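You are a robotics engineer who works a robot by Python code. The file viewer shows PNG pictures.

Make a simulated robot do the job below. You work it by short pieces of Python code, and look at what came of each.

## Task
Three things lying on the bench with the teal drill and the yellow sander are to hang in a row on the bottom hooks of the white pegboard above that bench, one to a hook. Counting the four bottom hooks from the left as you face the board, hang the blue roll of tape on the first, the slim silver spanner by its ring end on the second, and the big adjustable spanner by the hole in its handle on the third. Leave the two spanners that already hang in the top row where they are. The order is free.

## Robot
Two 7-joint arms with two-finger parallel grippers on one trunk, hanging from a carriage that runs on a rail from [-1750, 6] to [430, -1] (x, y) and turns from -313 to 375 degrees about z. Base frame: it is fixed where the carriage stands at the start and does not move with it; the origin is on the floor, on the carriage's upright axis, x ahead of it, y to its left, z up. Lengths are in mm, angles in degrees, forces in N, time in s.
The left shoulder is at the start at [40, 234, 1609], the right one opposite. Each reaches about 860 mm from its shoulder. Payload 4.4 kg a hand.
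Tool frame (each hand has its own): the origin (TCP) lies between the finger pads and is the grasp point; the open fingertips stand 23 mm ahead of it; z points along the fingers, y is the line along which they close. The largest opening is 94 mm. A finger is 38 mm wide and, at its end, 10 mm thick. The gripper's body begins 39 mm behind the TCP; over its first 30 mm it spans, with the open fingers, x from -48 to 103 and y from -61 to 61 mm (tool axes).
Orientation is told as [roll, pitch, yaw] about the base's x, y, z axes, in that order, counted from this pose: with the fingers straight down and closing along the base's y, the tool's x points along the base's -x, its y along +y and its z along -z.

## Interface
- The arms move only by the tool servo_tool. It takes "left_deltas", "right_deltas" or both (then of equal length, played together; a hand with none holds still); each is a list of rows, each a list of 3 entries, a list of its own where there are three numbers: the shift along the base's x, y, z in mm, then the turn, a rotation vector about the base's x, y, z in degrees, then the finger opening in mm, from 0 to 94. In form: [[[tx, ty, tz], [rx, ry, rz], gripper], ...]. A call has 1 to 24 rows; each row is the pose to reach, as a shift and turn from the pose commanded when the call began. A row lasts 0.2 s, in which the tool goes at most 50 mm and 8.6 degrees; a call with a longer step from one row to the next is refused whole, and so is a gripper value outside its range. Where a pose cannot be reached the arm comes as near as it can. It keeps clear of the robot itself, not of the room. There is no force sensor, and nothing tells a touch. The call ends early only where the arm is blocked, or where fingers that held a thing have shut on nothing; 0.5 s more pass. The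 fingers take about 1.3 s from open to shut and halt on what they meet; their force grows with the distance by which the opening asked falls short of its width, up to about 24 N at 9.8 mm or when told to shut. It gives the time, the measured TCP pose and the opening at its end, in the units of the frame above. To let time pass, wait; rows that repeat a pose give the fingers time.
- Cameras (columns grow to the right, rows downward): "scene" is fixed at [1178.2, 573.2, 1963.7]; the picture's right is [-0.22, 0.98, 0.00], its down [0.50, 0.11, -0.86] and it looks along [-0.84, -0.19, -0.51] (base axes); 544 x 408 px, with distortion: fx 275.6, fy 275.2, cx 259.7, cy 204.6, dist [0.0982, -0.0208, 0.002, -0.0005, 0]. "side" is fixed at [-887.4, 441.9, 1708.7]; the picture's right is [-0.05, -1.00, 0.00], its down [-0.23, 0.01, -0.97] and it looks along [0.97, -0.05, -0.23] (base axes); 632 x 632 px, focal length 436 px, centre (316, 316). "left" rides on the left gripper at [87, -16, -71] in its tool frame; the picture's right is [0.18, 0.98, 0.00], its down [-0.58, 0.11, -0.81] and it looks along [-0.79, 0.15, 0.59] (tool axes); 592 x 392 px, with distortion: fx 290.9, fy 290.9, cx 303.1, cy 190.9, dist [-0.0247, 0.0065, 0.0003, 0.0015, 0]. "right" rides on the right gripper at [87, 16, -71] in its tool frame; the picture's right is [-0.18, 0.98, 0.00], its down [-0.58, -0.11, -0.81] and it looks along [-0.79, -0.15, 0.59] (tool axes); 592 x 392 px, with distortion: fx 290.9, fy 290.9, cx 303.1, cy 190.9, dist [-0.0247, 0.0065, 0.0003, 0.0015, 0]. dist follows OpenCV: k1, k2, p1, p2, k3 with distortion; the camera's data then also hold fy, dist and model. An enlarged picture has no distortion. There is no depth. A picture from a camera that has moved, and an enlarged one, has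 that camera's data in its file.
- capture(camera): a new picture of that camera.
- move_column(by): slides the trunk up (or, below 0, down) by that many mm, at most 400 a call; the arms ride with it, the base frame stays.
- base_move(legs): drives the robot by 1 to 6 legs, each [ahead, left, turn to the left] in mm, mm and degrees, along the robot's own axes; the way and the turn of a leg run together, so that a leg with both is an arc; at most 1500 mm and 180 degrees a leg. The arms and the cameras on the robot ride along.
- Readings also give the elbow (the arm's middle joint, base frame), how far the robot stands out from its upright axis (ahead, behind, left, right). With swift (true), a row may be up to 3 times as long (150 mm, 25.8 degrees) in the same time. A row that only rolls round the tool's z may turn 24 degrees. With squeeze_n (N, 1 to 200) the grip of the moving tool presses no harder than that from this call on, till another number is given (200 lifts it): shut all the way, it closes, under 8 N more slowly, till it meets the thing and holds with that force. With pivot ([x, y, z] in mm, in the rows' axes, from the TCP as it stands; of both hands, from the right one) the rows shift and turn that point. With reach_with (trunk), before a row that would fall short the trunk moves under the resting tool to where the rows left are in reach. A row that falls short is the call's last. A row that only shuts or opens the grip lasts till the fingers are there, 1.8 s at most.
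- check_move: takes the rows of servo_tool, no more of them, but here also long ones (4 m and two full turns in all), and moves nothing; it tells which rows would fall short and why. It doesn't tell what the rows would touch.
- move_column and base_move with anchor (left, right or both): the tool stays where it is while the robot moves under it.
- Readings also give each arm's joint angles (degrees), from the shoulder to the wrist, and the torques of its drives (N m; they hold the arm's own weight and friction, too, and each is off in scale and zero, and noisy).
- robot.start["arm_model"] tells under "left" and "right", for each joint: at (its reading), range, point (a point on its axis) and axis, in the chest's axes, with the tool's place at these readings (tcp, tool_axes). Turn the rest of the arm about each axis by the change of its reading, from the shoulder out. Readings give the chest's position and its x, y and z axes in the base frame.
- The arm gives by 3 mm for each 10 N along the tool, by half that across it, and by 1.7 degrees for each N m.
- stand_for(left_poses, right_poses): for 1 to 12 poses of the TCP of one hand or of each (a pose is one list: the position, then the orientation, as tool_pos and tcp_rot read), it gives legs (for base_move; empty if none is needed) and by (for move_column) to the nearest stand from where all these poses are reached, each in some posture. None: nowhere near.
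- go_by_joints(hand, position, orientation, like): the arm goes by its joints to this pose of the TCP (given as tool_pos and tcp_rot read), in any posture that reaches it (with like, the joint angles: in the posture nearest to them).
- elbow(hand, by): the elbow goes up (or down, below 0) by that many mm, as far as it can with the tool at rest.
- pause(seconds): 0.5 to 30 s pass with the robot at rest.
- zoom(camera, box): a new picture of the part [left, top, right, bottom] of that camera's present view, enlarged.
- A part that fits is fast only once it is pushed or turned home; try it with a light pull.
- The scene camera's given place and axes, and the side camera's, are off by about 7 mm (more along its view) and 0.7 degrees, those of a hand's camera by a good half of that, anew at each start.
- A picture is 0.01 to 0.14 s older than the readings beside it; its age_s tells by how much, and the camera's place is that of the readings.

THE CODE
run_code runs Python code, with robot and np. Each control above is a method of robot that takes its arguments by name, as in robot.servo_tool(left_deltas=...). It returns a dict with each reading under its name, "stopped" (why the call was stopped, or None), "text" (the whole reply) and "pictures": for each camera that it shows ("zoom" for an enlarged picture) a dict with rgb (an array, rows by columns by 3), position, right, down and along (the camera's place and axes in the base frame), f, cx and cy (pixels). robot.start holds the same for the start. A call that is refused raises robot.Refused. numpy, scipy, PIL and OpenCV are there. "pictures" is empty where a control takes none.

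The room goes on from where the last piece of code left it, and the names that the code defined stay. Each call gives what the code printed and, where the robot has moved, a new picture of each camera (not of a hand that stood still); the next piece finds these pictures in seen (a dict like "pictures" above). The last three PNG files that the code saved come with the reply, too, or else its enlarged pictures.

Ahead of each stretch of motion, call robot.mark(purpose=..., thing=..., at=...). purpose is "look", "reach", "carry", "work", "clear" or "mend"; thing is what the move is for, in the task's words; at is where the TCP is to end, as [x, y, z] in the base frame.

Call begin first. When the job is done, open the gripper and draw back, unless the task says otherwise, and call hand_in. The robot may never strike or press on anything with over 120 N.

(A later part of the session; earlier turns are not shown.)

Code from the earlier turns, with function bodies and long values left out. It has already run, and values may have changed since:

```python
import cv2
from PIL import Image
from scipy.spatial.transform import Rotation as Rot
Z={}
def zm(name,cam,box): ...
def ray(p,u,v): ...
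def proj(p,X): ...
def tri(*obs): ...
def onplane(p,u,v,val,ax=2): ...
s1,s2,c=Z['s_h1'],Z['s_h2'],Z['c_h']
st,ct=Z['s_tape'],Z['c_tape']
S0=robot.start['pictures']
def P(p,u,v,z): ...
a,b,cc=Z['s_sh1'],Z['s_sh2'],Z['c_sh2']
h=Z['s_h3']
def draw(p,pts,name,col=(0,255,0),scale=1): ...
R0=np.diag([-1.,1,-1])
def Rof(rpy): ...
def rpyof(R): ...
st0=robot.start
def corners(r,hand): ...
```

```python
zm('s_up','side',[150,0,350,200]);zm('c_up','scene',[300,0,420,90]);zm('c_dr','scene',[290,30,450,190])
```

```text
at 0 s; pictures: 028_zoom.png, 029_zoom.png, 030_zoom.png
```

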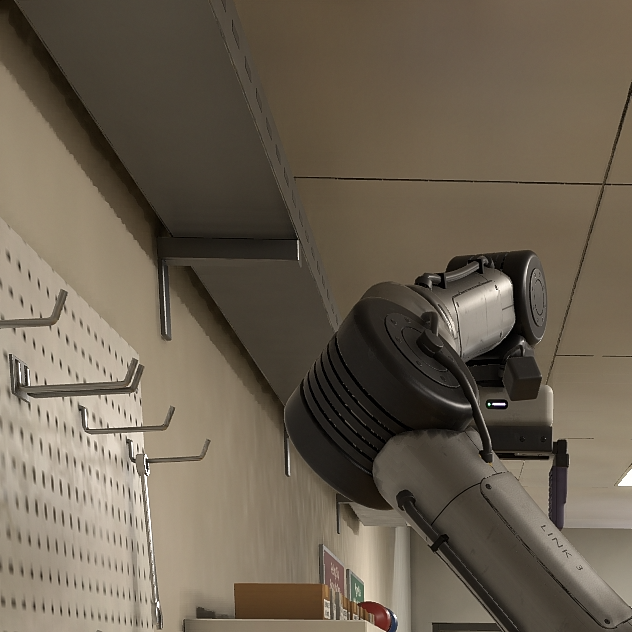

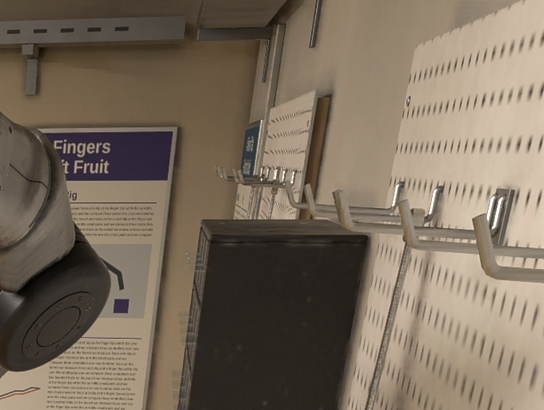

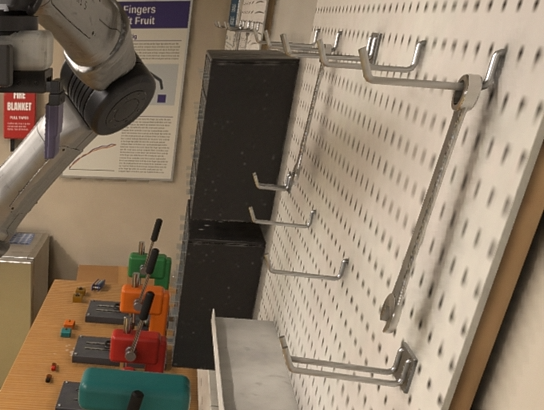

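```python
u=Z['s_up']
w=onplane(u,160,258,792,1);print('tray bracket wall',w,'front',onplane(u,299,260,w[0],0))
sd,sc=S0['side'],S0['scene']
print('drawer gap corner',tri((sd,111,365),(Z['c_dr'],190,241)),tri((sd,106,330),(Z['c_dr'],191,220)))
print('drill top',tri((sd,294,490),(sc,295.5,180)))
print('wall shelf corner',onplane(sd,209,196,792,1)); w=onplane(sd,209,196,792,1); print(onplane(sd,262,196,w[0],0))
sb,cb=Z['s_bench'],Z['c_bench']
print('sander table',tri((sb,450,290),(cb,251,252)),tri((sb,445,207),(cb,229,322)))
print('sander base',tri((sb,452,375),(cb,249,286)), onplane(cb,228,366,870))
print('vise base',onplane(ct,75,350,870),onplane(st,470,140,872),'top',tri((sd,401,391),(sc,122,390)))
print('alu profile',tri((sb,578,375),(cb,189,254)),tri((sb,565,317),(cb,177,289)))
print('top hooks tips',tri((Z['s_top'],317,63),(Z['c_top'],21,100)),tri((Z['s_top'],498,257),(Z['c_top'],126,117)),tri((Z['s_top'],446,188),(Z['c_top'],55,106)))

AM=robot.start['arm_model']
def fk(hand,q):
    m=AM[hand];R=np.eye(3);t=np.zeros(3);pts=[];axs=[]
    for i in range(7):
        p=np.array(m['point'][i]);a=np.array(m['axis'][i]);a=a/np.linalg.norm(a)
        pts.append(R@p+t);axs.append(R@a)
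        Ri=Rot.from_rotvec(a*np.radians(q[i]-m['at'][i])).as_matrix()
        t=t+R@(p-Ri@p);R=R@Ri
    return R@np.array(m['tcp'])+t,R@np.array(m['tool_axes']).T,np.array(pts),np.array(axs)
def Rz(a): return Rot.from_euler('z',a,degrees=True).as_matrix()
def Rx(a): return Rot.from_euler('x',a,degrees=True).as_matrix()
def Ry(a): return Rot.from_euler('y',a,degrees=True).as_matrix()
def ik(hand,pos,R,q0,stance,iters=60,center=0.0):
    x0,hd,zc=stance;C=Rz(hd);p=C.T@(np.array(pos)-[x0,0,zc]);Rt=C.T@R
    rg=np.array(AM[hand]['range']);q=np.array(q0,float);mid=rg.mean(1);hw=(rg[:,1]-rg[:,0])/2
    for k in range(iters):
        t,Rc,pts,axs=fk(hand,q)
        e=np.r_[(p-t)/300,Rot.from_matrix(Rt@Rc.T).as_rotvec()]
        J=np.r_[np.cross(axs,t-pts).T/300,axs.T]
        Jp=J.T@np.linalg.inv(J@J.T+1e-4*np.eye(6))
        dq=Jp@e
        if center and k<iters-5: dq+=(np.eye(7)-Jp@J)@(-center*((q-mid)/hw)**5)
        n=np.abs(dq).max()
        if n>.3:dq*=.3/n
        q=np.clip(q+np.degrees(dq),rg[:,0],rg[:,1])
        if not center and np.linalg.norm(e)<1e-4:break
    t,Rc,pts,axs=fk(hand,q)
    err=np.linalg.norm(p-t)+300*np.linalg.norm(Rot.from_matrix(Rt@Rc.T).as_rotvec())
    return q,err,np.minimum(q-rg[:,0],rg[:,1]-q).min(),C@pts[3]+[x0,0,zc]
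def Rhang(al): return Rx(90-al)@Rz(90)@R0
def hangpose(H,al,off,roll=0):
    R=Rhang(al)@Rz(roll);return np.array(H)-R@np.array(off),R
keys={'tape pick':([585,160,887],R0),'tape hang':([-114,725,1650],Rx(90)@R0),'tape pick180':([585,160,887],Rz(180)@R0),'tape hang180':([-114,725,1650],Rx(90)@Rz(180)@R0),
'slim pick':([355,325,885],Rz(161)@R0),'slim t':hangpose([136,690,1745],55,[-75,0,19]),'slim e':hangpose([136,745,1718],0,[-75,0,19]),
'adj pick':([70,143,885],Rz(2)@R0),'adj t':hangpose([360,690,1745],55,[-100,0,19]),'adj r+':hangpose([360,720,1720],0,[-100,0,19],35),'adj r-':hangpose([360,720,1720],0,[-100,0,19],-35),'adj e':hangpose([360,740,1718],0,[-100,0,19])}
for stn in [(425,71,1610),(425,90,1610),(350,60,1610)]:
    print(stn)
    for k,(p,R) in keys.items():
        q,e,m,el=ik('left',p,R,[30,40,-20,70,30,-50,0],stn,iters=80,center=.5)
        print('  ',k,q.round(0),round(e,1),round(m),el.round(0))
```

```text
tray bracket wall [ 981.55  792.   2200.83] front [ 981.55  623.11 2200.91]
drawer gap corner (array([-423.83,  645.71, 1547.77]), [3.2, 3.2]) (array([-431.7 ,  642.73, 1589.57]), [2.7, 2.7])
drill top (array([-267.93,  453.93, 1272.79]), [8.6, 8.6])
wall shelf corner [1025.93  792.   1775.89]
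[1025.93  570.99 1776.29]
sander table (array([192.26, 379.74, 977.41]), [3.1, 3.1]) (array([387.73, 375.74, 979.69]), [3.5, 3.5])
sander base (array([184.47, 376.09, 861.81]), [1.7, 1.7]) [405.17 380.45 870.  ]
vise base [658.66 136.53 870.  ] [662.49 140.45 872.  ] top (array([785.5 ,  16.13, 977.28]), [17.2, 17.2])
alu profile (array([142.72, 222.74, 888.83]), [0.1, 0.1]) (array([252.65, 223.43, 890.03]), [3.9, 3.9])
top hooks tips (array([  73.46,  682.  , 1943.66]), [1.8, 1.8]) (array([ 453.87,  688.31, 1942.72]), [3.1, 3.1]) (array([ 285.23,  679.22, 1943.42]), [3.0, 3.0])
(425, 71, 1610)
   tape pick [ 11. -10. -78.  44.  11. -56.   1.] 0.0 13 [ 331.  157. 1255.]
   tape hang [ 35.  98. -37.  85.   0.  -9.   6.] 0.0 49 [-136.  237. 1652.]
   tape pick180 [ -4. -21. -30.  44. -25. -54. 155.] 0.0 2 [ 357.   68. 1264.]
   tape hang180 [ 30.  51.  33.  85.  50. -50.  74.] 0.0 59 [ -25.  339. 1429.]
   slim pick [ -6.   5. -20.  68.   3. -60. 109.] 0.0 28 [ 191.  114. 1235.]
   slim t [119.  73. -84. 104.  80. -97.  46.] 0.0 18 [ -74.  341. 1680.]
   slim e [ 34.  51.  -2. 109.  12. -56.  36.] 0.0 35 [  -7.  359. 1432.]
   adj pick [-15.  49. -69.  79.   3. -28.   5.] 0.0 51 [ -53.  148. 1350.]
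   adj t [124.  47. -97. 106.  83. -93.  75.] 0.0 22 [  54.  418. 1761.]
   adj r+ [ 45.  33. -18. 114.  -8. -72.   3.] 0.0 30 [ 114.  411. 1403.]
   adj r- [ 49.  13. -21. 106. -22. -73.  68.] 0.0 36 [ 241.  418. 1390.]
   adj e [ 45.  21. -18. 107. -17. -69.  35.] 0.0 37 [ 187.  412. 1383.]
(425, 90, 1610)
   tape pick [  9. -23. -79.  26.   7. -50. -14.] 0.0 0 [ 363.  100. 1281.]
   tape hang [ 74.  60. -56.  71.  52. -17. -68.] 0.0 69 [-121.  246. 1569.]
   tape pick180 [  1. -23. -46.  27. -22. -50. 154.] 54.5 0 [ 358.   70. 1275.]
   tape hang180 [ 56.  31.   8.  71.  45. -46.  67.] 0.0 54 [  -8.  320. 1458.]
   slim pick [  8.   2. -42.  54.   8. -59. 109.] 0.0 25 [ 198.  114. 1242.]
   slim t [114.  47. -87.  89.  83. -85.  43.] 0.0 30 [ -60.  294. 1727.]
   slim e [ 55.  29. -25.  93.   9. -50.  31.] 0.0 51 [  21.  331. 1444.]
   adj pick [ -6.  45. -62.  78.  24. -37. -37.] 0.0 60 [ -54.   25. 1325.]
   adj t [118.  23. -92.  89.  83. -85.  67.] 0.0 30 [  74.  358. 1774.]
   adj r+ [ 63.  21. -46.  97.  -7. -64.  17.] 0.0 44 [  79.  370. 1469.]
   adj r- [ 66.   6. -51.  88. -15. -68.  90.] 0.0 29 [ 173.  391. 1478.]
   adj e [ 66.  14. -52.  89. -12. -63.  58.] 0.0 37 [ 121.  385. 1478.]
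(350, 60, 1610)
   tape pick [ 18. -21. -77.  21.  18. -47.   5.] 0.0 2 [ 366.  169. 1291.]
   tape hang [ -5.  58.  54. 100.  44. -46. -83.] 0.0 44 [-117.  320. 1431.]
   tape pick180 [  8. -23. -20.  25. -31. -48. 167.] 85.8 0 [ 342.  142. 1277.]
   tape hang180 [ 16.  48.  52. 100.  42. -58.  80.] 0.0 44 [ -49.  370. 1394.]
   slim pick [ -7.   1. -15.  67.  -1. -61. 117.] 0.0 24 [ 162.  139. 1234.]
   slim t [ 121.   79.  -82.  112.   78. -106.   55.] 0.0 9 [-105.  405. 1665.]
   slim e [ 21.  58.   8. 118.   7. -65.  45.] 0.0 26 [ -60.  398. 1440.]
   adj pick [-16.  45. -73.  82.  -7. -35.  26.] 0.0 50 [ -77.  212. 1331.]
   adj t [ 127.   50. -100.  109.   83.  -97.   83.] 0.0 18 [  42.  470. 1765.]
   adj r+ [ 39.  21.  -2. 119. -18. -76. -12.] 0.0 25 [ 172.  431. 1358.]
   adj r- [ 46.  11. -13. 108. -31. -75.  63.] 0.0 34 [ 256.  431. 1375.]
   adj e [ 41.  17.  -8. 111. -25. -71.  28.] 0.0 33 [ 208.  429. 1359.]
at 0 s; pictures: none, as the robot has not moved
```

```python
robot.mark(purpose='reach',thing='blue roll of tape',at=[585,160,887])
r=robot.base_move(legs=[[425,0,0],[0,0,71]])
print(r['text'])
```

```text
time_s: 5.5
left_tool_pos: [158.4, 479.8, 1857.1]
left_tcp_rot: [-0.1, -0.1, 70.9]
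left_finger_gap: 94.2
left_joint angles: [-3.0, 135.0, 30.7, 87.1, 137.5, -110.4, 20.4]
left_joint torques: [8.4, 12.02, 4.84, -4.4, -0.07, -0.17, -0.13]
left_elbow: [-11.8, 236.7, 1883.3]
right_tool_pos: [518.2, 366.5, 1895.0]
right_tcp_rot: [0.1, -0.1, 70.8]
right_finger_gap: 94.1
right_joint angles: [140.4, 5.8, -85.6, 66.7, 136.1, -114.9, 73.7]
right_joint torques: [12.86, 7.93, 6.07, -4.11, -0.05, 0.05, 0.09]
right_elbow: [738.4, 181.3, 1901.3]
trunk travel left (down, up): [-746.0, 24.0]
robot x, y, heading: [420.4, -1.2, 70.8]
stands out: [427.0, 94.0, 569.0, 313.0]
chest position: [420.2, -1.0, 1608.8]
chest axes: [[0.3283, 0.9446, 0.0], [-0.9446, 0.3283, 0.0001], [0.0001, 0.0, 1.0]]
at 6 s; pictures: scene, right, left, side
```

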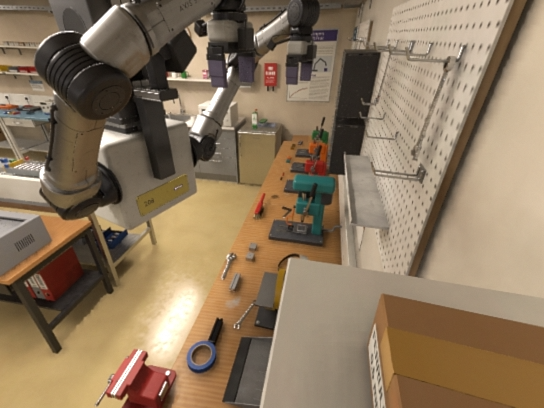

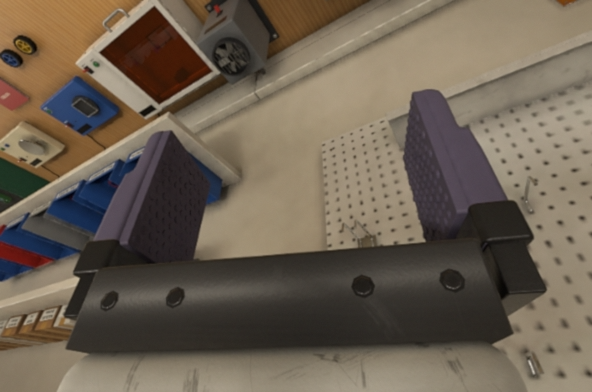

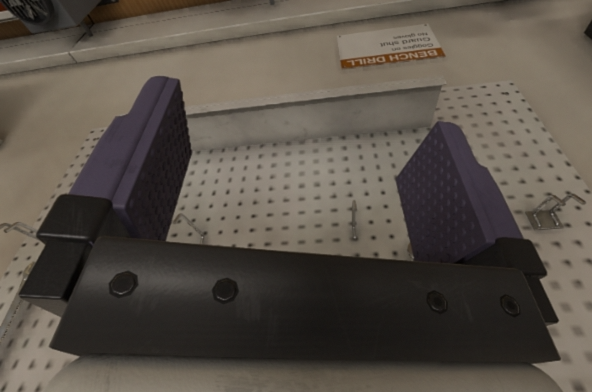

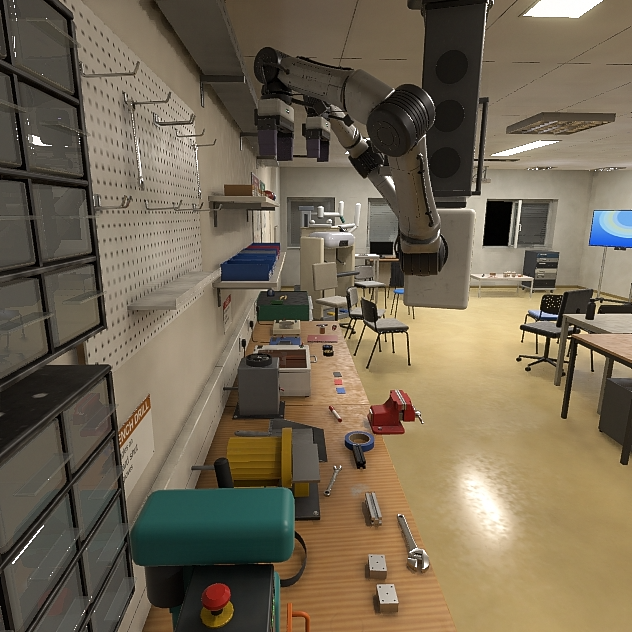

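```python
r1=r; F1=dict(seen)
zm('l_h1','left',[502,180,592,240]);zm('l_h2','left',[310,188,400,248]);zm('l_h3','left',[150,195,240,255])
```

```text
at 6 s; pictures: 033_zoom.png, 034_zoom.png, 035_zoom.png
```

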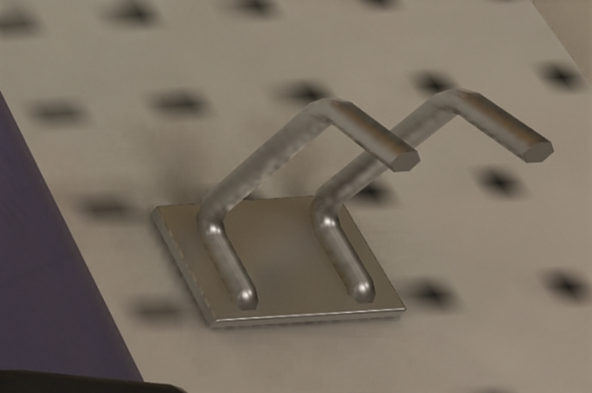

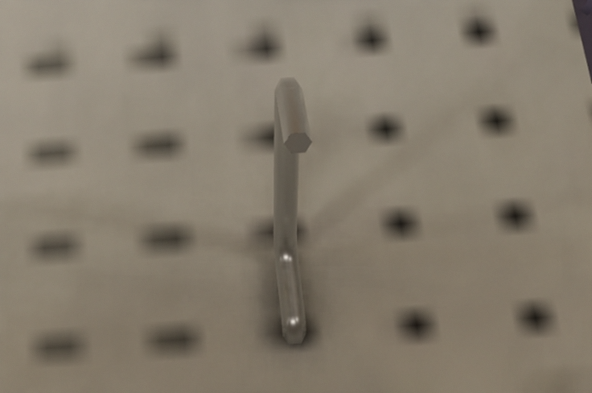

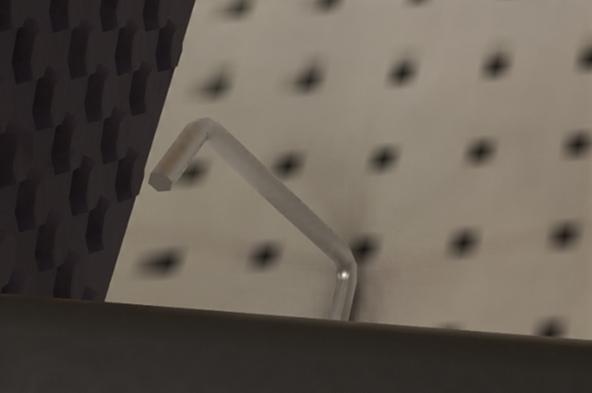

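```python
zm('r_h3','right',[490,162,580,222]);zm('r_h4','right',[315,200,405,260]);zm('r_sh','right',[315,100,420,170])
```

```text
at 6 s; pictures: 036_zoom.png, 037_zoom.png, 038_zoom.png
```

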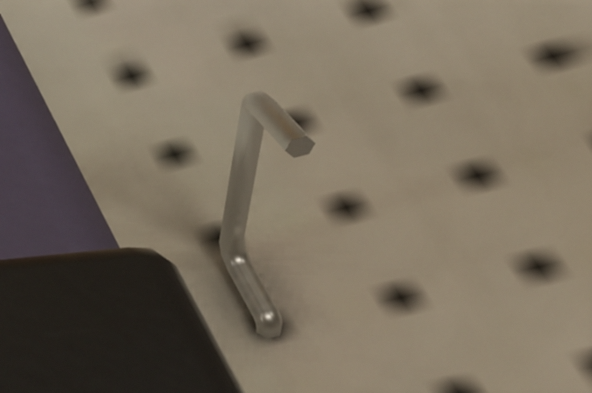

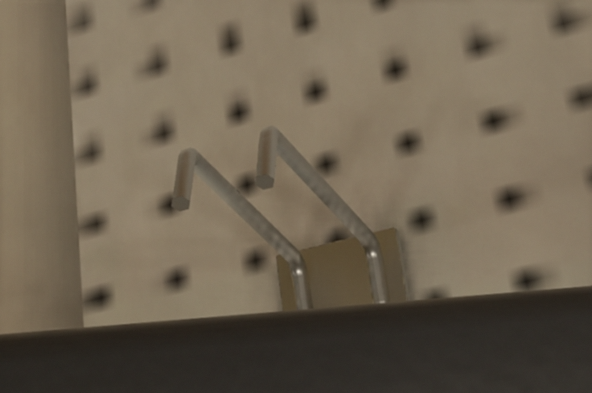

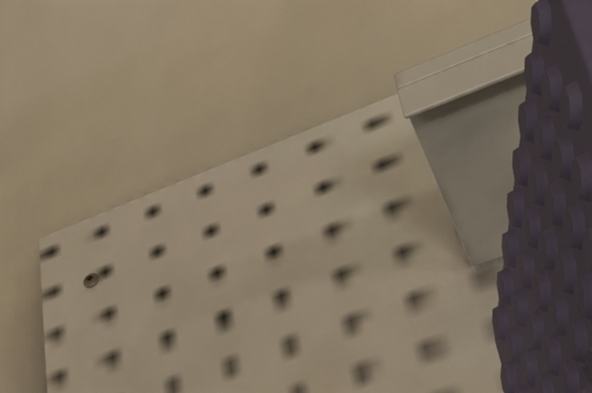

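```python
zm('s_f1','side',[250,100,335,185]);zm('c_fl1','scene',[268,50,328,95]);zm('c_fr1','scene',[200,48,264,96])
```

```text
at 6 s; pictures: 039_zoom.png, 040_zoom.png, 041_zoom.png
```

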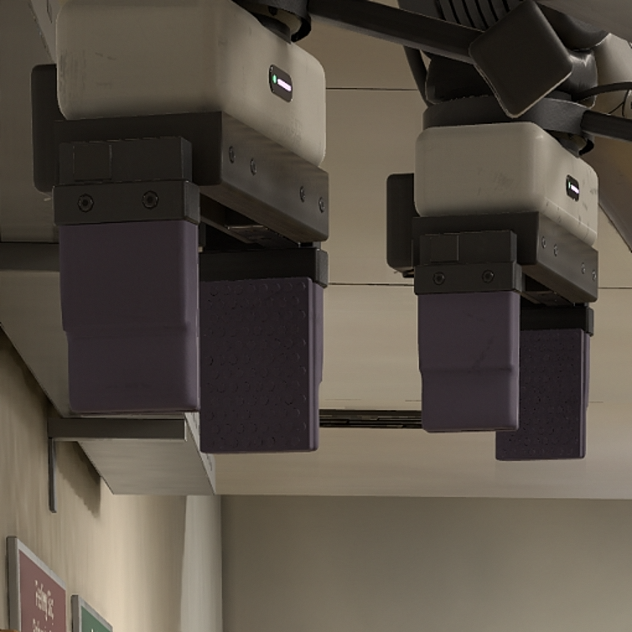

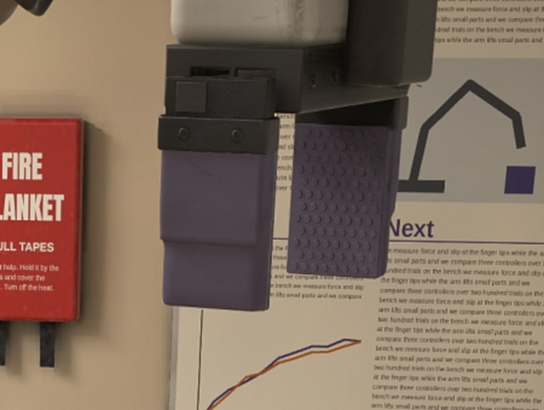

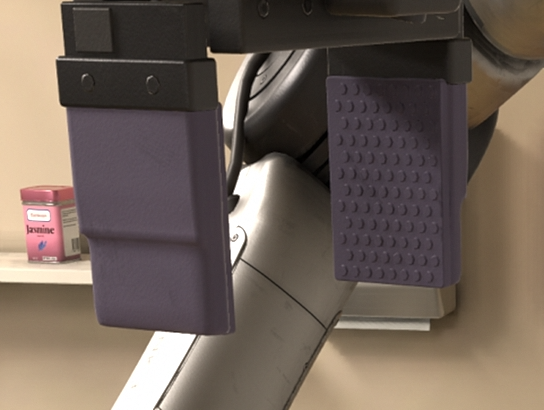

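```python
zm('l_sh','left',[390,65,530,158]);zm('l_fa','left',[90,60,250,166]);zm('l_fb','left',[360,105,500,198])
```

```text
at 6 s; pictures: 042_zoom.png, 043_zoom.png, 044_zoom.png
```

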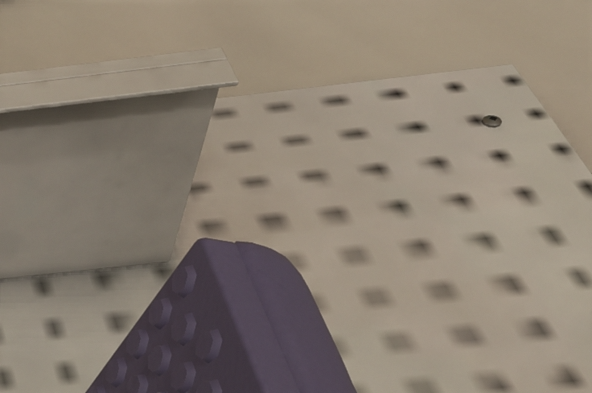

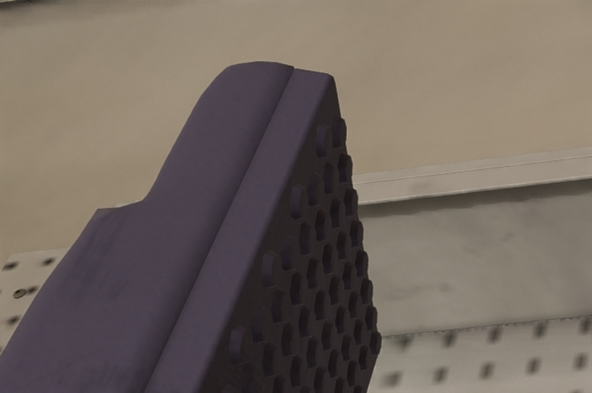

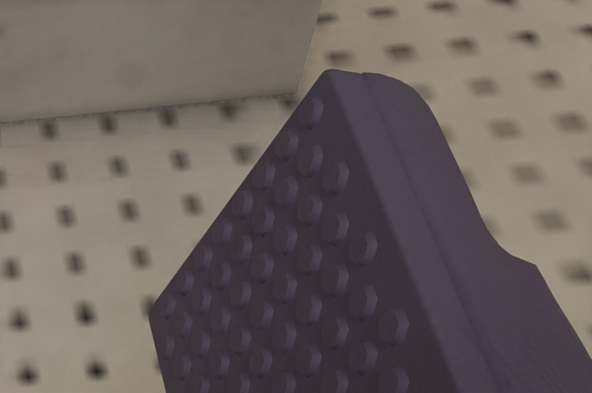

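```python
from scipy.optimize import least_squares
Z['L1']=F1['left'];Z['R1']=F1['right']
def camof(n): return {'s':'side','c':'scene','l':'left','r':'right'}[n[0].lower()]
OBS={
'h1a':[('s_h1',367,231),('c_h',85,58),('l_h1',537.5,151.5)],
'h1b':[('s_h1',412,236),('c_h',88,64),('l_h1',404.5,160.5)],
'h2':[('s_h2',293,279),('s_h3',207,146),('c_h',76,148),('l_h2',298.5,142)],
'h3':[('s_h2',442,297),('s_h3',525,185),('c_h',117,271),('l_h3',161,181),('r_h3',300,147)],
'h4a':[('s_h2',570,309),('c_shelf',246,87),('r_h4',265,181)],
'h4b':[('s_h2',580,311),('c_shelf',249,101),('r_h4',181,204)],
'sh_back+':[('s_sh2',178,247),('c_sh2',442,249),('r_sh',472,266)],
'sh_lip+':[('s_sh2',527,198),('c_sh2',108,172),('r_sh',405,117)],
'sh_bot+':[('s_sh2',531,274),('c_sh2',97,229),('r_sh',394,75)],
'sh_back-':[('s_sh1',68,325),('l_fb',296,94)],
'sh_lip-':[('s_sh1',503,264),('c_shelf',145,46),('l_sh',238,83)],
'sh_bot-':[('s_sh1',510,358),('l_sh',221,48)],
'adj_hole':[('s_adj',187,76),('c_adj',202,353)],
'adj_worm':[('s_adj',341,432),('c_adj',291,115)],
'adj_tip':[('s_adj',383,546),('c_adj',323,56)],
'slim_ring':[('s_slim',233,486),('c_slim',387,42)],
'slim_jaw':[('s_slim',379,152),('c_slim',180,312)],
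'slim13':[('s_slim',357,208),('c_slim',222,266)],
'tape':[('s_tape',310,231),('c_tape',221,250)],
'prof':[('s_tape',275,312),('c_tape',276,175)],
}
FO=[('s_f1',316,452,r1,'left',1,-1),('s_f1',201,453,r1,'left',-1,-1),('s_f1',584,459,r1,'right',1,-1),('s_f1',496,461,r1,'right',-1,-1),
('c_fl1',287,273,r1,'left',1,1),('c_fl1',378,278,r1,'left',-1,1),('c_fr1',335,281,r1,'right',1,1),('c_fr1',446,287,r1,'right',-1,1),
('c_fl',169,371.5,st0,'left',-1,-1),('c_fl',187,360,st0,'left',1,-1),('c_fl',353,378,st0,'left',-1,1),
('s_fr',317,554,st0,'right',-1,-1),('s_fr',346,545,st0,'right',1,-1),('s_fr',149.5,542,st0,'right',1,1),
('c_fr',191,340,st0,'right',-1,-1),('c_fr',236,332,st0,'right',1,-1),('c_fr',357.5,343,st0,'right',-1,1),
('l_fa',335,72,r1,'left',1,-1),('l_fb',327,68,r1,'left',1,1),('l_fb',148,316,r1,'left',-1,1),('L1',191.5,153,r1,'left',-1,-1),
('R1',172,131,r1,'right',1,-1),('R1',210,183,r1,'right',-1,-1),('R1',412,90,r1,'right',1,1),('R1',402.5,153,r1,'right',-1,1)]
CAMS=['side','scene','left','right']
CAL={k:np.zeros(6) for k in CAMS}
def corr(p,cam,cal=None):
    d=(cal or CAL)[cam];M=np.array([p['right'],p['down'],p['along']]).T
    M2=M@Rot.from_rotvec(np.radians(d[3:])).as_matrix();q=dict(p)
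    q['position']=np.array(p['position'])+M@d[:3];q['right'],q['down'],q['along']=M2.T;return q
def C(n): return corr(Z[n],camof(n))
def ba(verbose=True):
    global PT
    names=list(OBS)
    X0=np.array([tri(*[(C(n),u,v) for n,u,v in OBS[k]])[0] for k in names])
    def res(x,show=False):
        cal={k:x[6*i:6*i+6] for i,k in enumerate(CAMS)};fg=x[24:27];X=x[27:].reshape(-1,3);cache={};out=[]
        def one(n,u,v,P,s0,lab):
            if n not in cache: cache[n]=corr(Z[n],camof(n),cal)
            p=cache[n];dep=(P-p['position'])@p['along'];mm=dep/p['f']
            e=(proj(p,P)-[u,v])*mm;sg=np.hypot(s0,mm*1.0)
            if show and np.abs(e/sg).max()>1.5: print('  res',lab,n,e)
            out.extend(e/sg)
        for k,P in zip(names,X):
            for n,u,v in OBS[k]: one(n,u,v,P,0.2 if camof(n) in('side','scene') else 0.5,k)
        for n,u,v,rr,hd,sx,sy in FO:
            P=np.array(rr[hd+'_tool_pos'])+Rof(rr[hd+'_tcp_rot'])@[sx*fg[0],sy*(rr[hd+'_finger_gap']/2+fg[1]),fg[2]]
            one(n,u,v,P,0.5,'finger')
        for k in CAMS:
            s=np.array([5,5,8,.5,.5,.5])*(1 if k in('side','scene') else .55);out.extend(cal[k]/s)
        out.extend((fg-[18.5,.5,23])/[1,.7,.7])
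        return np.array(out)
    x0=np.r_[np.concatenate([CAL[k] for k in CAMS]),18.5,.5,23,X0.ravel()]
    s=least_squares(res,x0,loss='soft_l1');res(s.x,True)
    for i,k in enumerate(CAMS): CAL[k]=s.x[6*i:6*i+6];print(k,CAL[k])
    print('finger',s.x[24:27],'cost',s.cost)
    PT=dict(zip(names,s.x[27:].reshape(-1,3)))
    if verbose:
        for k in names: print(k,PT[k])
ba()
```

```text
res h4b s_h2 [-0.01 -0.94]
  res adj_worm c_adj [0.81 0.21]
  res adj_tip c_adj [-1.01 -0.22]
  res slim_jaw c_slim [1.64 0.12]
  res finger s_f1 [-1.66 -0.9 ]
  res finger s_f1 [-1.7   0.22]
  res finger R1 [-0.39 -1.26]
  res finger R1 [0.3  2.89]
side [  1.97   1.61 -15.03   0.17  -0.09  -0.43]
scene [ 2.37  3.87 -3.84  0.16 -0.32  0.31]
left [-2.59 -2.37  5.74 -0.43  0.46 -0.17]
right [ 4.89 -2.22 -0.32 -0.03  0.14  0.16]
finger [18.9   1.1  22.68] cost 33.197699733331085
h1a [-138.11  720.25 1737.85]
h1b [-115.98  720.08 1737.86]
h2 [ 127.8   694.19 1739.45]
h3 [ 356.61  693.09 1739.49]
h4a [ 599.53  682.17 1740.09]
h4b [ 621.28  681.13 1740.52]
sh_back+ [ 512.48  774.82 1527.17]
sh_lip+ [ 512.28  677.75 1541.03]
sh_bot+ [ 511.99  677.62 1519.83]
sh_back- [ -27.31  776.58 1527.51]
sh_lip- [ -27.89  679.98 1541.15]
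sh_bot- [ -27.87  679.81 1519.7 ]
adj_hole [169.86 139.68 867.43]
adj_worm [ 16.3  133.   872.19]
adj_tip [-26.35 134.05 874.31]
slim_ring [286.39 343.   869.01]
slim_jaw [423.13 296.41 865.54]
slim13 [400.12 304.46 864.92]
tape [588.15 197.92 884.44]
prof [533.1  216.2  889.39]
at 6 s; pictures: none, as the robot has not moved
```

```python
FO=[f for f in FO if not(f[0]=='R1' and f[1]==402.5)]
ba(False)
def stance(r): return (r['chest position'][0],r['robot x, y, heading'][2],r['chest position'][2])
q0=np.array(r['left_joint angles'])
q1,e,m,el=ik('left',[560,155,1000],R0,[30,40,-20,70,30,-50,0],stance(r),iters=80,center=.5);print(q1,e,m,el)
Cc=Rz(70.8);oc=np.array(r['chest position'])
for s in np.linspace(0,1,11):
    t,R,pts,_=fk('left',q0+(q1-q0)*s);print(round(s,1),(Cc@t+oc).round(0),rpyof(Cc@R).round(0),(Cc@pts[3]+oc).round(0))
def pose(r,h='left'): return np.array(r[h+'_tool_pos'],float),Rof(r[h+'_tcp_rot'])
def rows_from(p0,Ra,poses):
    return [[list(map(float,np.array(p)-p0)),list(map(float,Rot.from_matrix(R@Ra.T).as_rotvec(degrees=True))),float(g)] for p,R,g in poses]
def slerp(Ra,Rb,s): return Rot.from_rotvec(Rot.from_matrix(Rb@Ra.T).as_rotvec()*s).as_matrix()@Ra
p0,Ra=pose(r)
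def bez(P,s):
    P=[np.array(x,float) for x in P]
    while len(P)>1:P=[a+(b-a)*s for a,b in zip(P,P[1:])]
    return P[0]
ps=[(bez([p0,[200,480,1250],[560,155,1000]],s),slerp(Ra,R0,s),60) for s in np.linspace(0,1,25)[1:]]
print(robot.check_move(left_deltas=rows_from(p0,Ra,ps)))
```

```text
res h4b s_h2 [-0.01 -0.92]
  res adj_worm c_adj [0.81 0.21]
  res adj_tip c_adj [-1.01 -0.22]
  res slim_jaw c_slim [1.64 0.12]
  res finger s_f1 [-1.6  -0.92]
  res finger s_f1 [-1.63  0.2 ]
  res finger R1 [-0.39 -1.04]
side [  1.98   1.57 -15.11   0.17  -0.09  -0.44]
scene [ 2.4   3.93 -3.84  0.16 -0.33  0.31]
left [-2.6  -2.37  5.72 -0.42  0.47 -0.17]
right [ 4.74 -2.57 -0.23 -0.06  0.16  0.15]
finger [18.95  1.11 22.67] cost 29.50498824413036
[ 12.11   3.81 -80.89  82.72  12.72 -81.13   7.9 ] 4.621319539432256e-13 26.80970251443006 [ 245.21  191.84 1242.45]
0.0 [ 159.  479. 1857.] [-0. -0. 71.] [ -14.  236. 1883.]
0.1 [  49.  530. 1763.] [-2.  1. 82.] [ -72.  249. 1815.]
0.2 [ -33.  554. 1634.] [-2.  6. 89.] [-111.  259. 1734.]
0.3 [ -75.  551. 1486.] [-1. 13. 91.] [-130.  265. 1645.]
0.4 [ -71.  525. 1335.] [ 1. 20. 89.] [-127.  267. 1554.]
0.5 [ -25.  481. 1198.] [ 2. 27. 82.] [-102.  265. 1467.]
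0.6 [  57.  426. 1086.] [-0. 31. 69.] [ -56.  259. 1389.]
0.7 [ 165.  364. 1007.] [-4. 30. 52.] [   5.  248. 1325.]
0.8 [291. 298. 965.] [-7. 24. 34.] [  80.  233. 1278.]
0.9 [426. 228. 963.] [-6. 14. 17.] [ 161.  214. 1250.]
1.0 [ 560.  154. 1000.] [ 0. -0.  0.] [ 245.  191. 1242.]
{'stopped': None, 'text': 'left hand would fall short: row 14, 15, 16, 17, 18, 19, 20, 21, 22, 23, 24 (row 14: joint 1, 2 at its end (1 is at the shoulder); short by 22.0 mm and 1.0 degrees; another posture of the arm reaches the last pose; with reach_with the robot looks for a place from which the rows are in reach)', 'left hand would fall short': 'row 14, 15, 16, 17, 18, 19, 20, 21, 22, 23, 24 (row 14: joint 1, 2 at its end (1 is at the shoulder); short by 22.0 mm and 1.0 degrees; another posture of the arm reaches the last pose; with reach_with the robot looks for a place from which the rows are in reach)', 'pictures': {}}
at 6 s; pictures: scene, side
```

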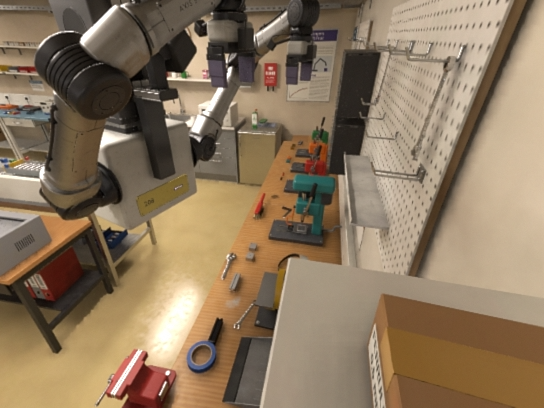

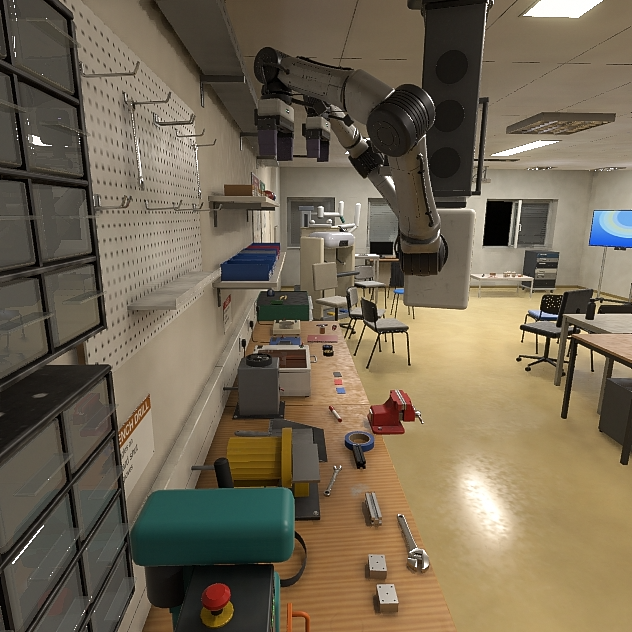

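```python
tgt=np.array([290,290,1220.]);rpy=[0,20,0]
q1,e,m,el=ik('left',tgt,Rof(rpy),[0,50,-50,90,50,-80,0],stance(r),iters=80,center=.5);print(q1,e,m,el)
for s in np.linspace(0,1,11):
    t,R,pts,_=fk('left',q0+(q1-q0)*s);X=Cc@t+oc;d=(tgt-p0)/np.linalg.norm(tgt-p0)
    print(round(s,1),X.round(0),rpyof(Cc@R).round(0),(Cc@pts[3]+oc).round(0),round(np.linalg.norm(np.cross(X-p0,d))))
```

```text
[  60.     45.36 -110.96  136.05   53.52  -96.5    28.37] 5.626019807940625e-13 7.951033987913178 [  58.82  422.62 1457.09]
0.0 [ 159.  479. 1857.] [-0. -0. 71.] [ -14.  236. 1883.] 1
0.1 [  71.  495. 1781.] [ 1.  4. 80.] [ -63.  228. 1838.] 106
0.2 [  11.  498. 1686.] [ 1.  9. 85.] [-102.  225. 1783.] 188
0.3 [ -15.  491. 1583.] [ 2. 16. 86.] [-126.  231. 1723.] 238
0.4 [  -6.  478. 1483.] [ 2. 22. 82.] [-136.  244. 1662.] 254
0.5 [  31.  459. 1394.] [ 1. 26. 73.] [-132.  265. 1603.] 240
0.6 [  87.  434. 1324.] [-0. 29. 61.] [-113.  293. 1552.] 203
0.7 [ 150.  403. 1274.] [-2. 28. 47.] [ -83.  324. 1509.] 153
0.8 [ 210.  367. 1243.] [-3. 26. 32.] [ -42.  358. 1479.] 97
0.9 [ 259.  327. 1226.] [-2. 23. 16.] [   6.  391. 1462.] 44
1.0 [ 290.  289. 1220.] [ 0. 20.  0.] [  59.  422. 1457.] 1
at 6 s; pictures: none, as the robot has not moved
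```

```python
for tgt,rpy in [([230,330,1130],[0,20,15]),([150,380,1200],[0,15,35]),([150,400,1250],[0,10,45])]:
    tgt=np.array(tgt,float)
    q1,e,m,el=ik('left',tgt,Rof(rpy),[0,45,-50,100,45,-70,30],stance(r),iters=80);print(q1,e,m,el)
    for s in np.linspace(0,1,6):
        t,R,pts,_=fk('left',q0+(q1-q0)*s);X=Cc@t+oc;d=(tgt-p0)/np.linalg.norm(tgt-p0)
        print(round(s,1),X.round(0),rpyof(Cc@R).round(0),(Cc@pts[3]+oc).round(0),round(np.linalg.norm(np.cross(X-p0,d))))
```

```text
[ 15.04  52.19 -63.31 120.18  38.13 -98.87   6.66] 4.377641920214199e-09 16.13336295991796 [ -25.21  280.91 1369.33]
0.0 [ 159.  479. 1857.] [-0. -0. 71.] [ -14.  236. 1883.] 1
0.2 [  24.  522. 1701.] [ 5.  8. 80.] [ -87.  248. 1793.] 165
0.4 [ -36.  515. 1512.] [ 9. 19. 79.] [-126.  259. 1684.] 248
0.6 [ -10.  473. 1335.] [ 9. 28. 65.] [-128.  268. 1569.] 239
0.8 [  87.  410. 1200.] [ 4. 29. 42.] [ -93.  276. 1460.] 148
1.0 [ 230.  329. 1130.] [ 0. 20. 15.] [ -25.  280. 1369.] 1
[ 10.03  69.44 -47.13 124.29  55.21 -89.15  13.83] 2.9081902430077303e-08 19.714579398302135 [ -95.82  272.38 1461.8 ]
0.0 [ 159.  479. 1857.] [-0. -0. 71.] [ -14.  236. 1883.] 1
0.2 [  54.  520. 1726.] [ 4.  5. 79.] [ -74.  247. 1813.] 119
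0.4 [  -5.  524. 1572.] [ 8. 12. 79.] [-114.  256. 1730.] 181
0.6 [  -5.  496. 1419.] [ 9. 18. 70.] [-132.  263. 1640.] 178
0.8 [  51.  447. 1289.] [ 6. 20. 55.] [-125.  268. 1548.] 113
1.0 [ 150.  379. 1200.] [ 0. 15. 35.] [ -96.  271. 1462.] 1
[  9.43  74.45 -39.32 127.79  62.94 -86.95  21.58] 5.58331823941233e-06 16.213171488765013 [-109.35  272.71 1494.85]
0.0 [ 159.  479. 1857.] [-0. -0. 71.] [ -14.  236. 1883.] 1
0.2 [  67.  517. 1735.] [ 4.  4. 78.] [ -70.  246. 1819.] 104
0.4 [  16.  522. 1595.] [ 8.  9. 79.] [-109.  254. 1744.] 158
0.6 [  15.  501. 1455.] [ 9. 14. 73.] [-130.  261. 1661.] 157
0.8 [  63.  459. 1335.] [ 6. 15. 61.] [-130.  267. 1577.] 101
1.0 [ 150.  399. 1250.] [ 0. 10. 45.] [-109.  272. 1495.] 1
at 6 s; pictures: none, as the robot has not moved
```

```python
robot.mark(purpose='reach',thing='blue roll of tape',at=[588,151,887])
r=robot.go_by_joints(hand='left',position=[150,380,1200],orientation=[0,15,35],like=[10,69,-47,124,55,-89,14])
print(r['text'])
```

```text
time_s: 9.5
left_tool_pos: [151.3, 382.1, 1198.8]
left_tcp_rot: [0.2, 15.3, 35.1]
left_finger_gap: 94.2
left_joint angles: [8.8, 68.5, -45.4, 123.9, 54.8, -90.2, 13.3]
left_joint torques: [6.64, 12.73, 5.36, 4.69, 0.02, -0.24, -0.03]
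left_elbow: [-93.9, 266.2, 1457.7]
right_tool_pos: [518.0, 366.5, 1895.0]
right_tcp_rot: [0.0, 0.1, 70.9]
right_finger_gap: 94.1
right_joint angles: [140.4, 5.8, -85.5, 66.7, 136.1, -114.8, 73.7]
right_joint torques: [12.71, 7.95, 5.66, -3.99, -0.03, 0.02, 0.02]
right_elbow: [738.4, 181.3, 1901.3]
trunk travel left (down, up): [-746.0, 24.0]
robot x, y, heading: [420.5, -1.2, 70.9]
stands out: [427.0, 94.0, 655.0, 313.0]
chest position: [420.3, -1.0, 1608.9]
chest axes: [[0.3276, 0.9448, 0.0], [-0.9448, 0.3276, 0.0], [0.0, 0.0, 1.0]]
at 10 s; pictures: scene, left, side
```

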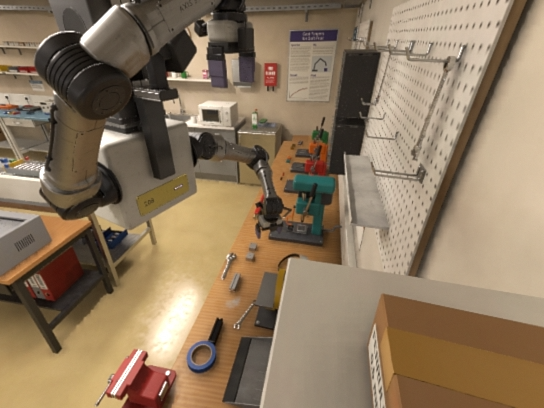

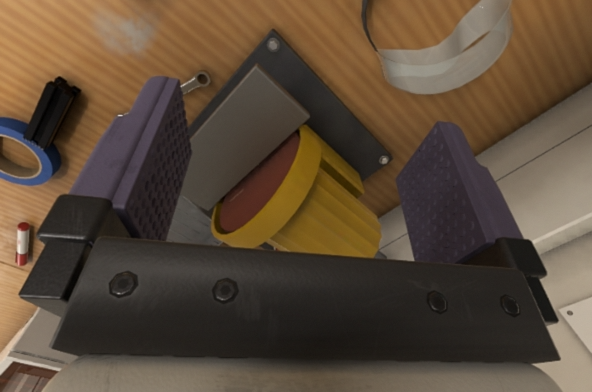

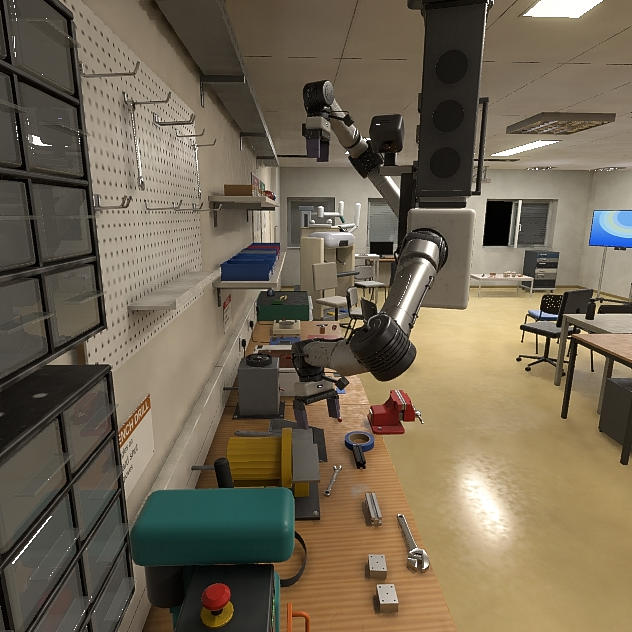

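```python
r2=r
zm('l_b1','left',[165,25,325,131]);zm('s_f2','side',[285,370,350,435]);zm('c_f2','scene',[240,200,300,245])
```

```text
at 10 s; pictures: 049_zoom.png, 050_zoom.png, 051_zoom.png
```

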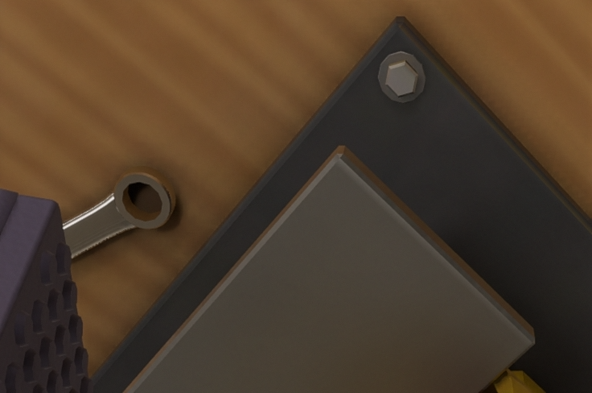

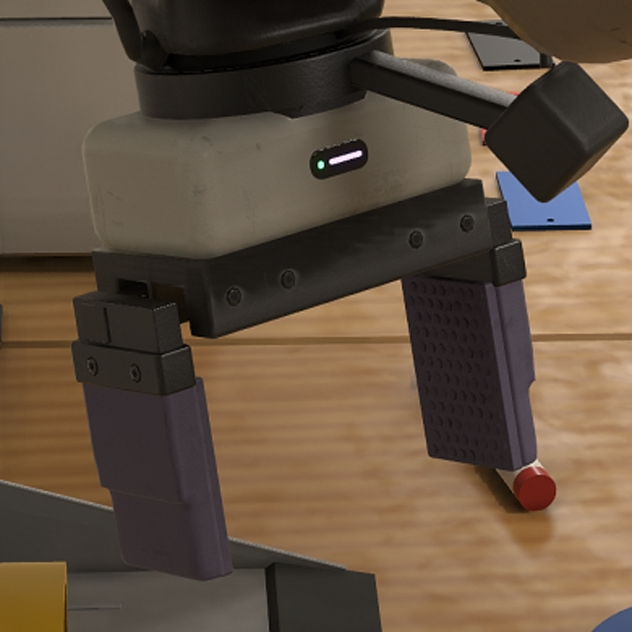

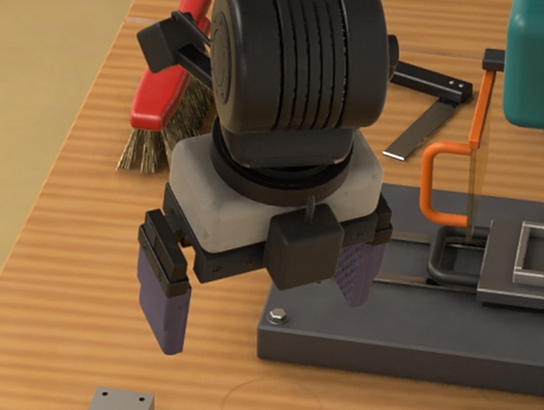

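```python
zm('l_b2','left',[130,110,310,230]);zm('s_sand','side',[260,435,350,525]);zm('c_sand','scene',[225,268,305,328])
```

```text
at 10 s; pictures: 052_zoom.png, 053_zoom.png, 054_zoom.png
```

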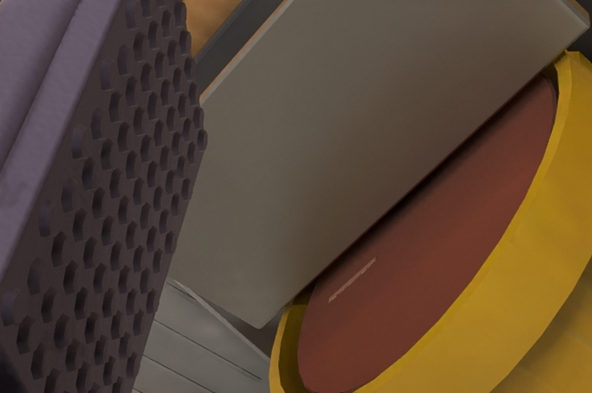

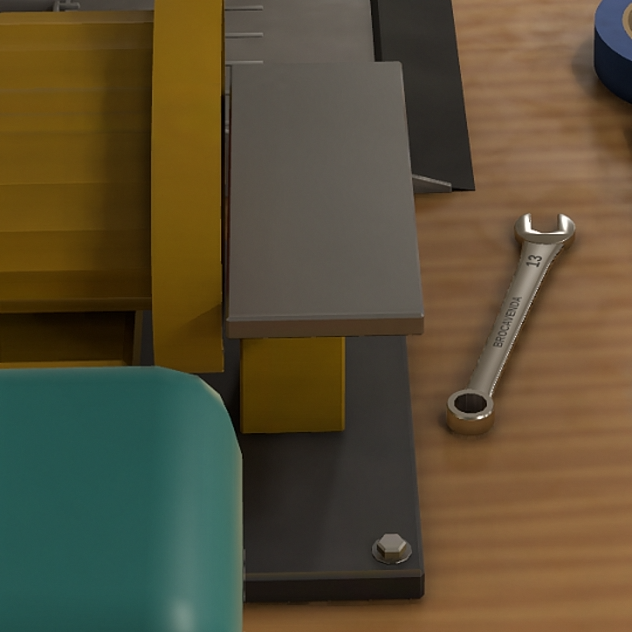

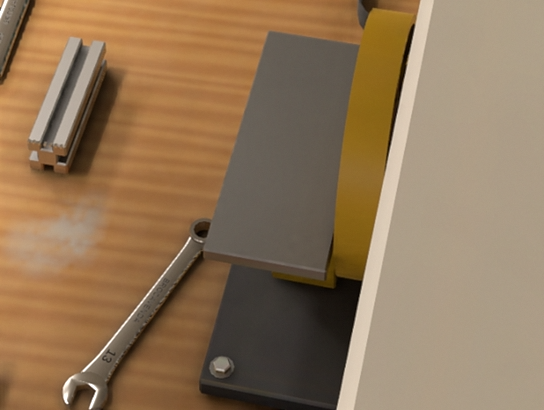

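```python
OBS['slim_ring'].append(('l_b1',141,202))
OBS['bolt']=[('l_b1',400,79),('s_sand',391,541)]
OBS['tabA']=[('l_b1',339,157),('s_sand',420,314),('c_sand',270,33)]
OBS['tabB']=[('s_sand',400,62),('c_sand',205,251)]
OBS['tabC']=[('s_sand',233,62),('c_sand',326,272),('l_b2',259,328)]
OBS['tabD']=[('s_sand',230,317),('l_b1',527,341)]
OBS.pop('slim_jaw');OBS.pop('h4b')
FO+=[('s_f2',428,457,r2,'left',-1,-1),('s_f2',511,470,r2,'left',1,-1),('s_f2',233,574,r2,'left',1,1),('c_f2',183,352,r2,'left',-1,-1),('c_f2',351,307,r2,'left',-1,1)]
ba()
def fitcircle(n,pts,z):
    P=np.array([onplane(C(n),u,v,z)[:2] for u,v in pts]);A=np.c_[2*P,np.ones(len(P))];s=np.linalg.lstsq(A,(P**2).sum(1),rcond=None)[0]
    return s[:2],np.sqrt(s[2]+s[:2]@s[:2])
print(fitcircle('s_tape',[(122,225),(300,141),(498,243),(400,322),(200,303)],884.4),fitcircle('c_tape',[(135,265),(236,171),(308,235),(205,336)],884.4))
CMD=None
def path(P,Ra,Rb,ga,gb,n,ease=True,rend=1.0):
    out=[]
    for t in np.linspace(0,1,n+1)[1:]:
        s=(0.5*t+0.5*(3*t*t-2*t**3)) if ease else t
        out.append((bez(P,s),slerp(Ra,Rb,min(1,s/rend)),ga+(gb-ga)*min(1,2*t)))
    return out
def steps(p0,Ra,ps):
    L=[(p0,Ra,0)]+ps
    return max(np.linalg.norm(a[0]-b[0]) for a,b in zip(L,L[1:])),max(np.degrees(Rot.from_matrix(a[1]@b[1].T).magnitude()) for a,b in zip(L,L[1:]))
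p0,Ra=pose(r)
ps=path([p0,[400,230,1130],[587,154,1030],[587,154,925]],Ra,R0,94,44,18,rend=.9);print(steps(p0,Ra,ps))
print(robot.check_move(left_deltas=rows_from(p0,Ra,ps))['text'])
```

```text
res adj_worm c_adj [0.88 0.21]
  res adj_tip c_adj [-0.96 -0.22]
  res tabA l_b1 [0.09 0.92]
  res tabC s_sand [-1.2   0.18]
  res finger s_f1 [-1.31 -1.03]
  res finger s_f1 [-1.62  0.19]
  res finger c_fr1 [0.07 1.08]
  res finger R1 [-0.19 -1.08]
side [  0.59   2.3  -14.6    0.19  -0.05  -0.39]
scene [ 1.59  2.77 -4.95  0.06 -0.27  0.32]
left [-2.45 -2.85  6.53 -0.53  0.43 -0.15]
right [ 4.82 -2.87 -0.08 -0.14  0.13  0.13]
finger [18.84  0.95 22.91] cost 35.438082078313116
h1a [-137.79  720.93 1737.5 ]
h1b [-115.66  720.75 1737.51]
h2 [ 127.98  694.66 1739.22]
h3 [ 356.73  693.39 1739.36]
h4a [ 599.7   682.32 1740.19]
sh_back+ [ 513.1   775.23 1527.18]
sh_lip+ [ 512.79  678.09 1541.  ]
sh_bot+ [ 512.55  677.98 1519.78]
sh_back- [ -26.89  777.3  1527.36]
sh_lip- [ -27.46  680.75 1540.91]
sh_bot- [ -27.47  680.59 1519.49]
adj_hole [171.22 140.39 866.24]
adj_worm [ 17.6  133.83 870.84]
adj_tip [-25.05 134.92 872.9 ]
slim_ring [288.1  343.79 868.04]
slim13 [401.62 305.11 864.02]
tape [589.56 198.42 883.65]
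prof [534.56 216.72 888.56]
bolt [185.23 383.8  877.48]
tabA [194.22 372.44 975.38]
tabB [392.85 370.84 975.46]
tabC [393.23 449.6  976.79]
tabD [194.64 449.2  975.98]
(array([587.99, 198.51]), np.float64(55.94445075867343)) (array([589.87, 200.04]), np.float64(56.11298185016089))
(np.float64(47.2889909124453), np.float64(2.9378828306712044))
every row is in reach
at 10 s; pictures: scene, side
```

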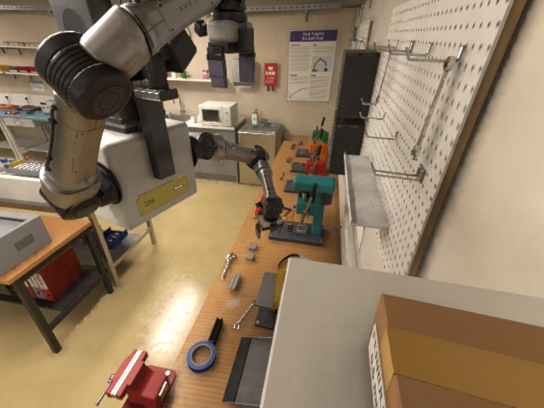

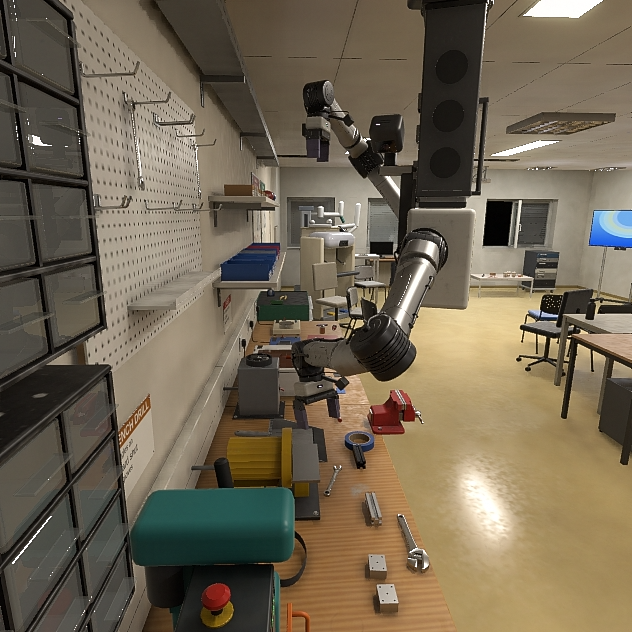

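```python
ps=path([p0,[400,230,1130],[588.5,155,1030],[588.5,155,930]],Ra,R0,94,44,18,rend=.9)
r=robot.servo_tool(left_deltas=rows_from(p0,Ra,ps))
def show(r): print(r['stopped'],{k:r[k] for k in ['time_s','left_tool_pos','left_tcp_rot','left_finger_gap','left_joint angles','left_joint torques','left_elbow','chest position']})
show(r)
```

```text
None {'time_s': 13.6, 'left_tool_pos': [584.5, 152.8, 930.4], 'left_tcp_rot': [-0.1, -0.4, 0.0], 'left_finger_gap': 44.0, 'left_joint angles': [13.8, -4.7, -83.7, 59.7, 14.5, -66.2, 6.9], 'left_joint torques': [6.25, -9.29, 1.23, 6.71, 0.03, 0.0, -0.13], 'left_elbow': [299.1, 184.2, 1251.5], 'chest position': [420.2, -1.0, 1608.5]}
at 14 s; pictures: scene, left, side
```

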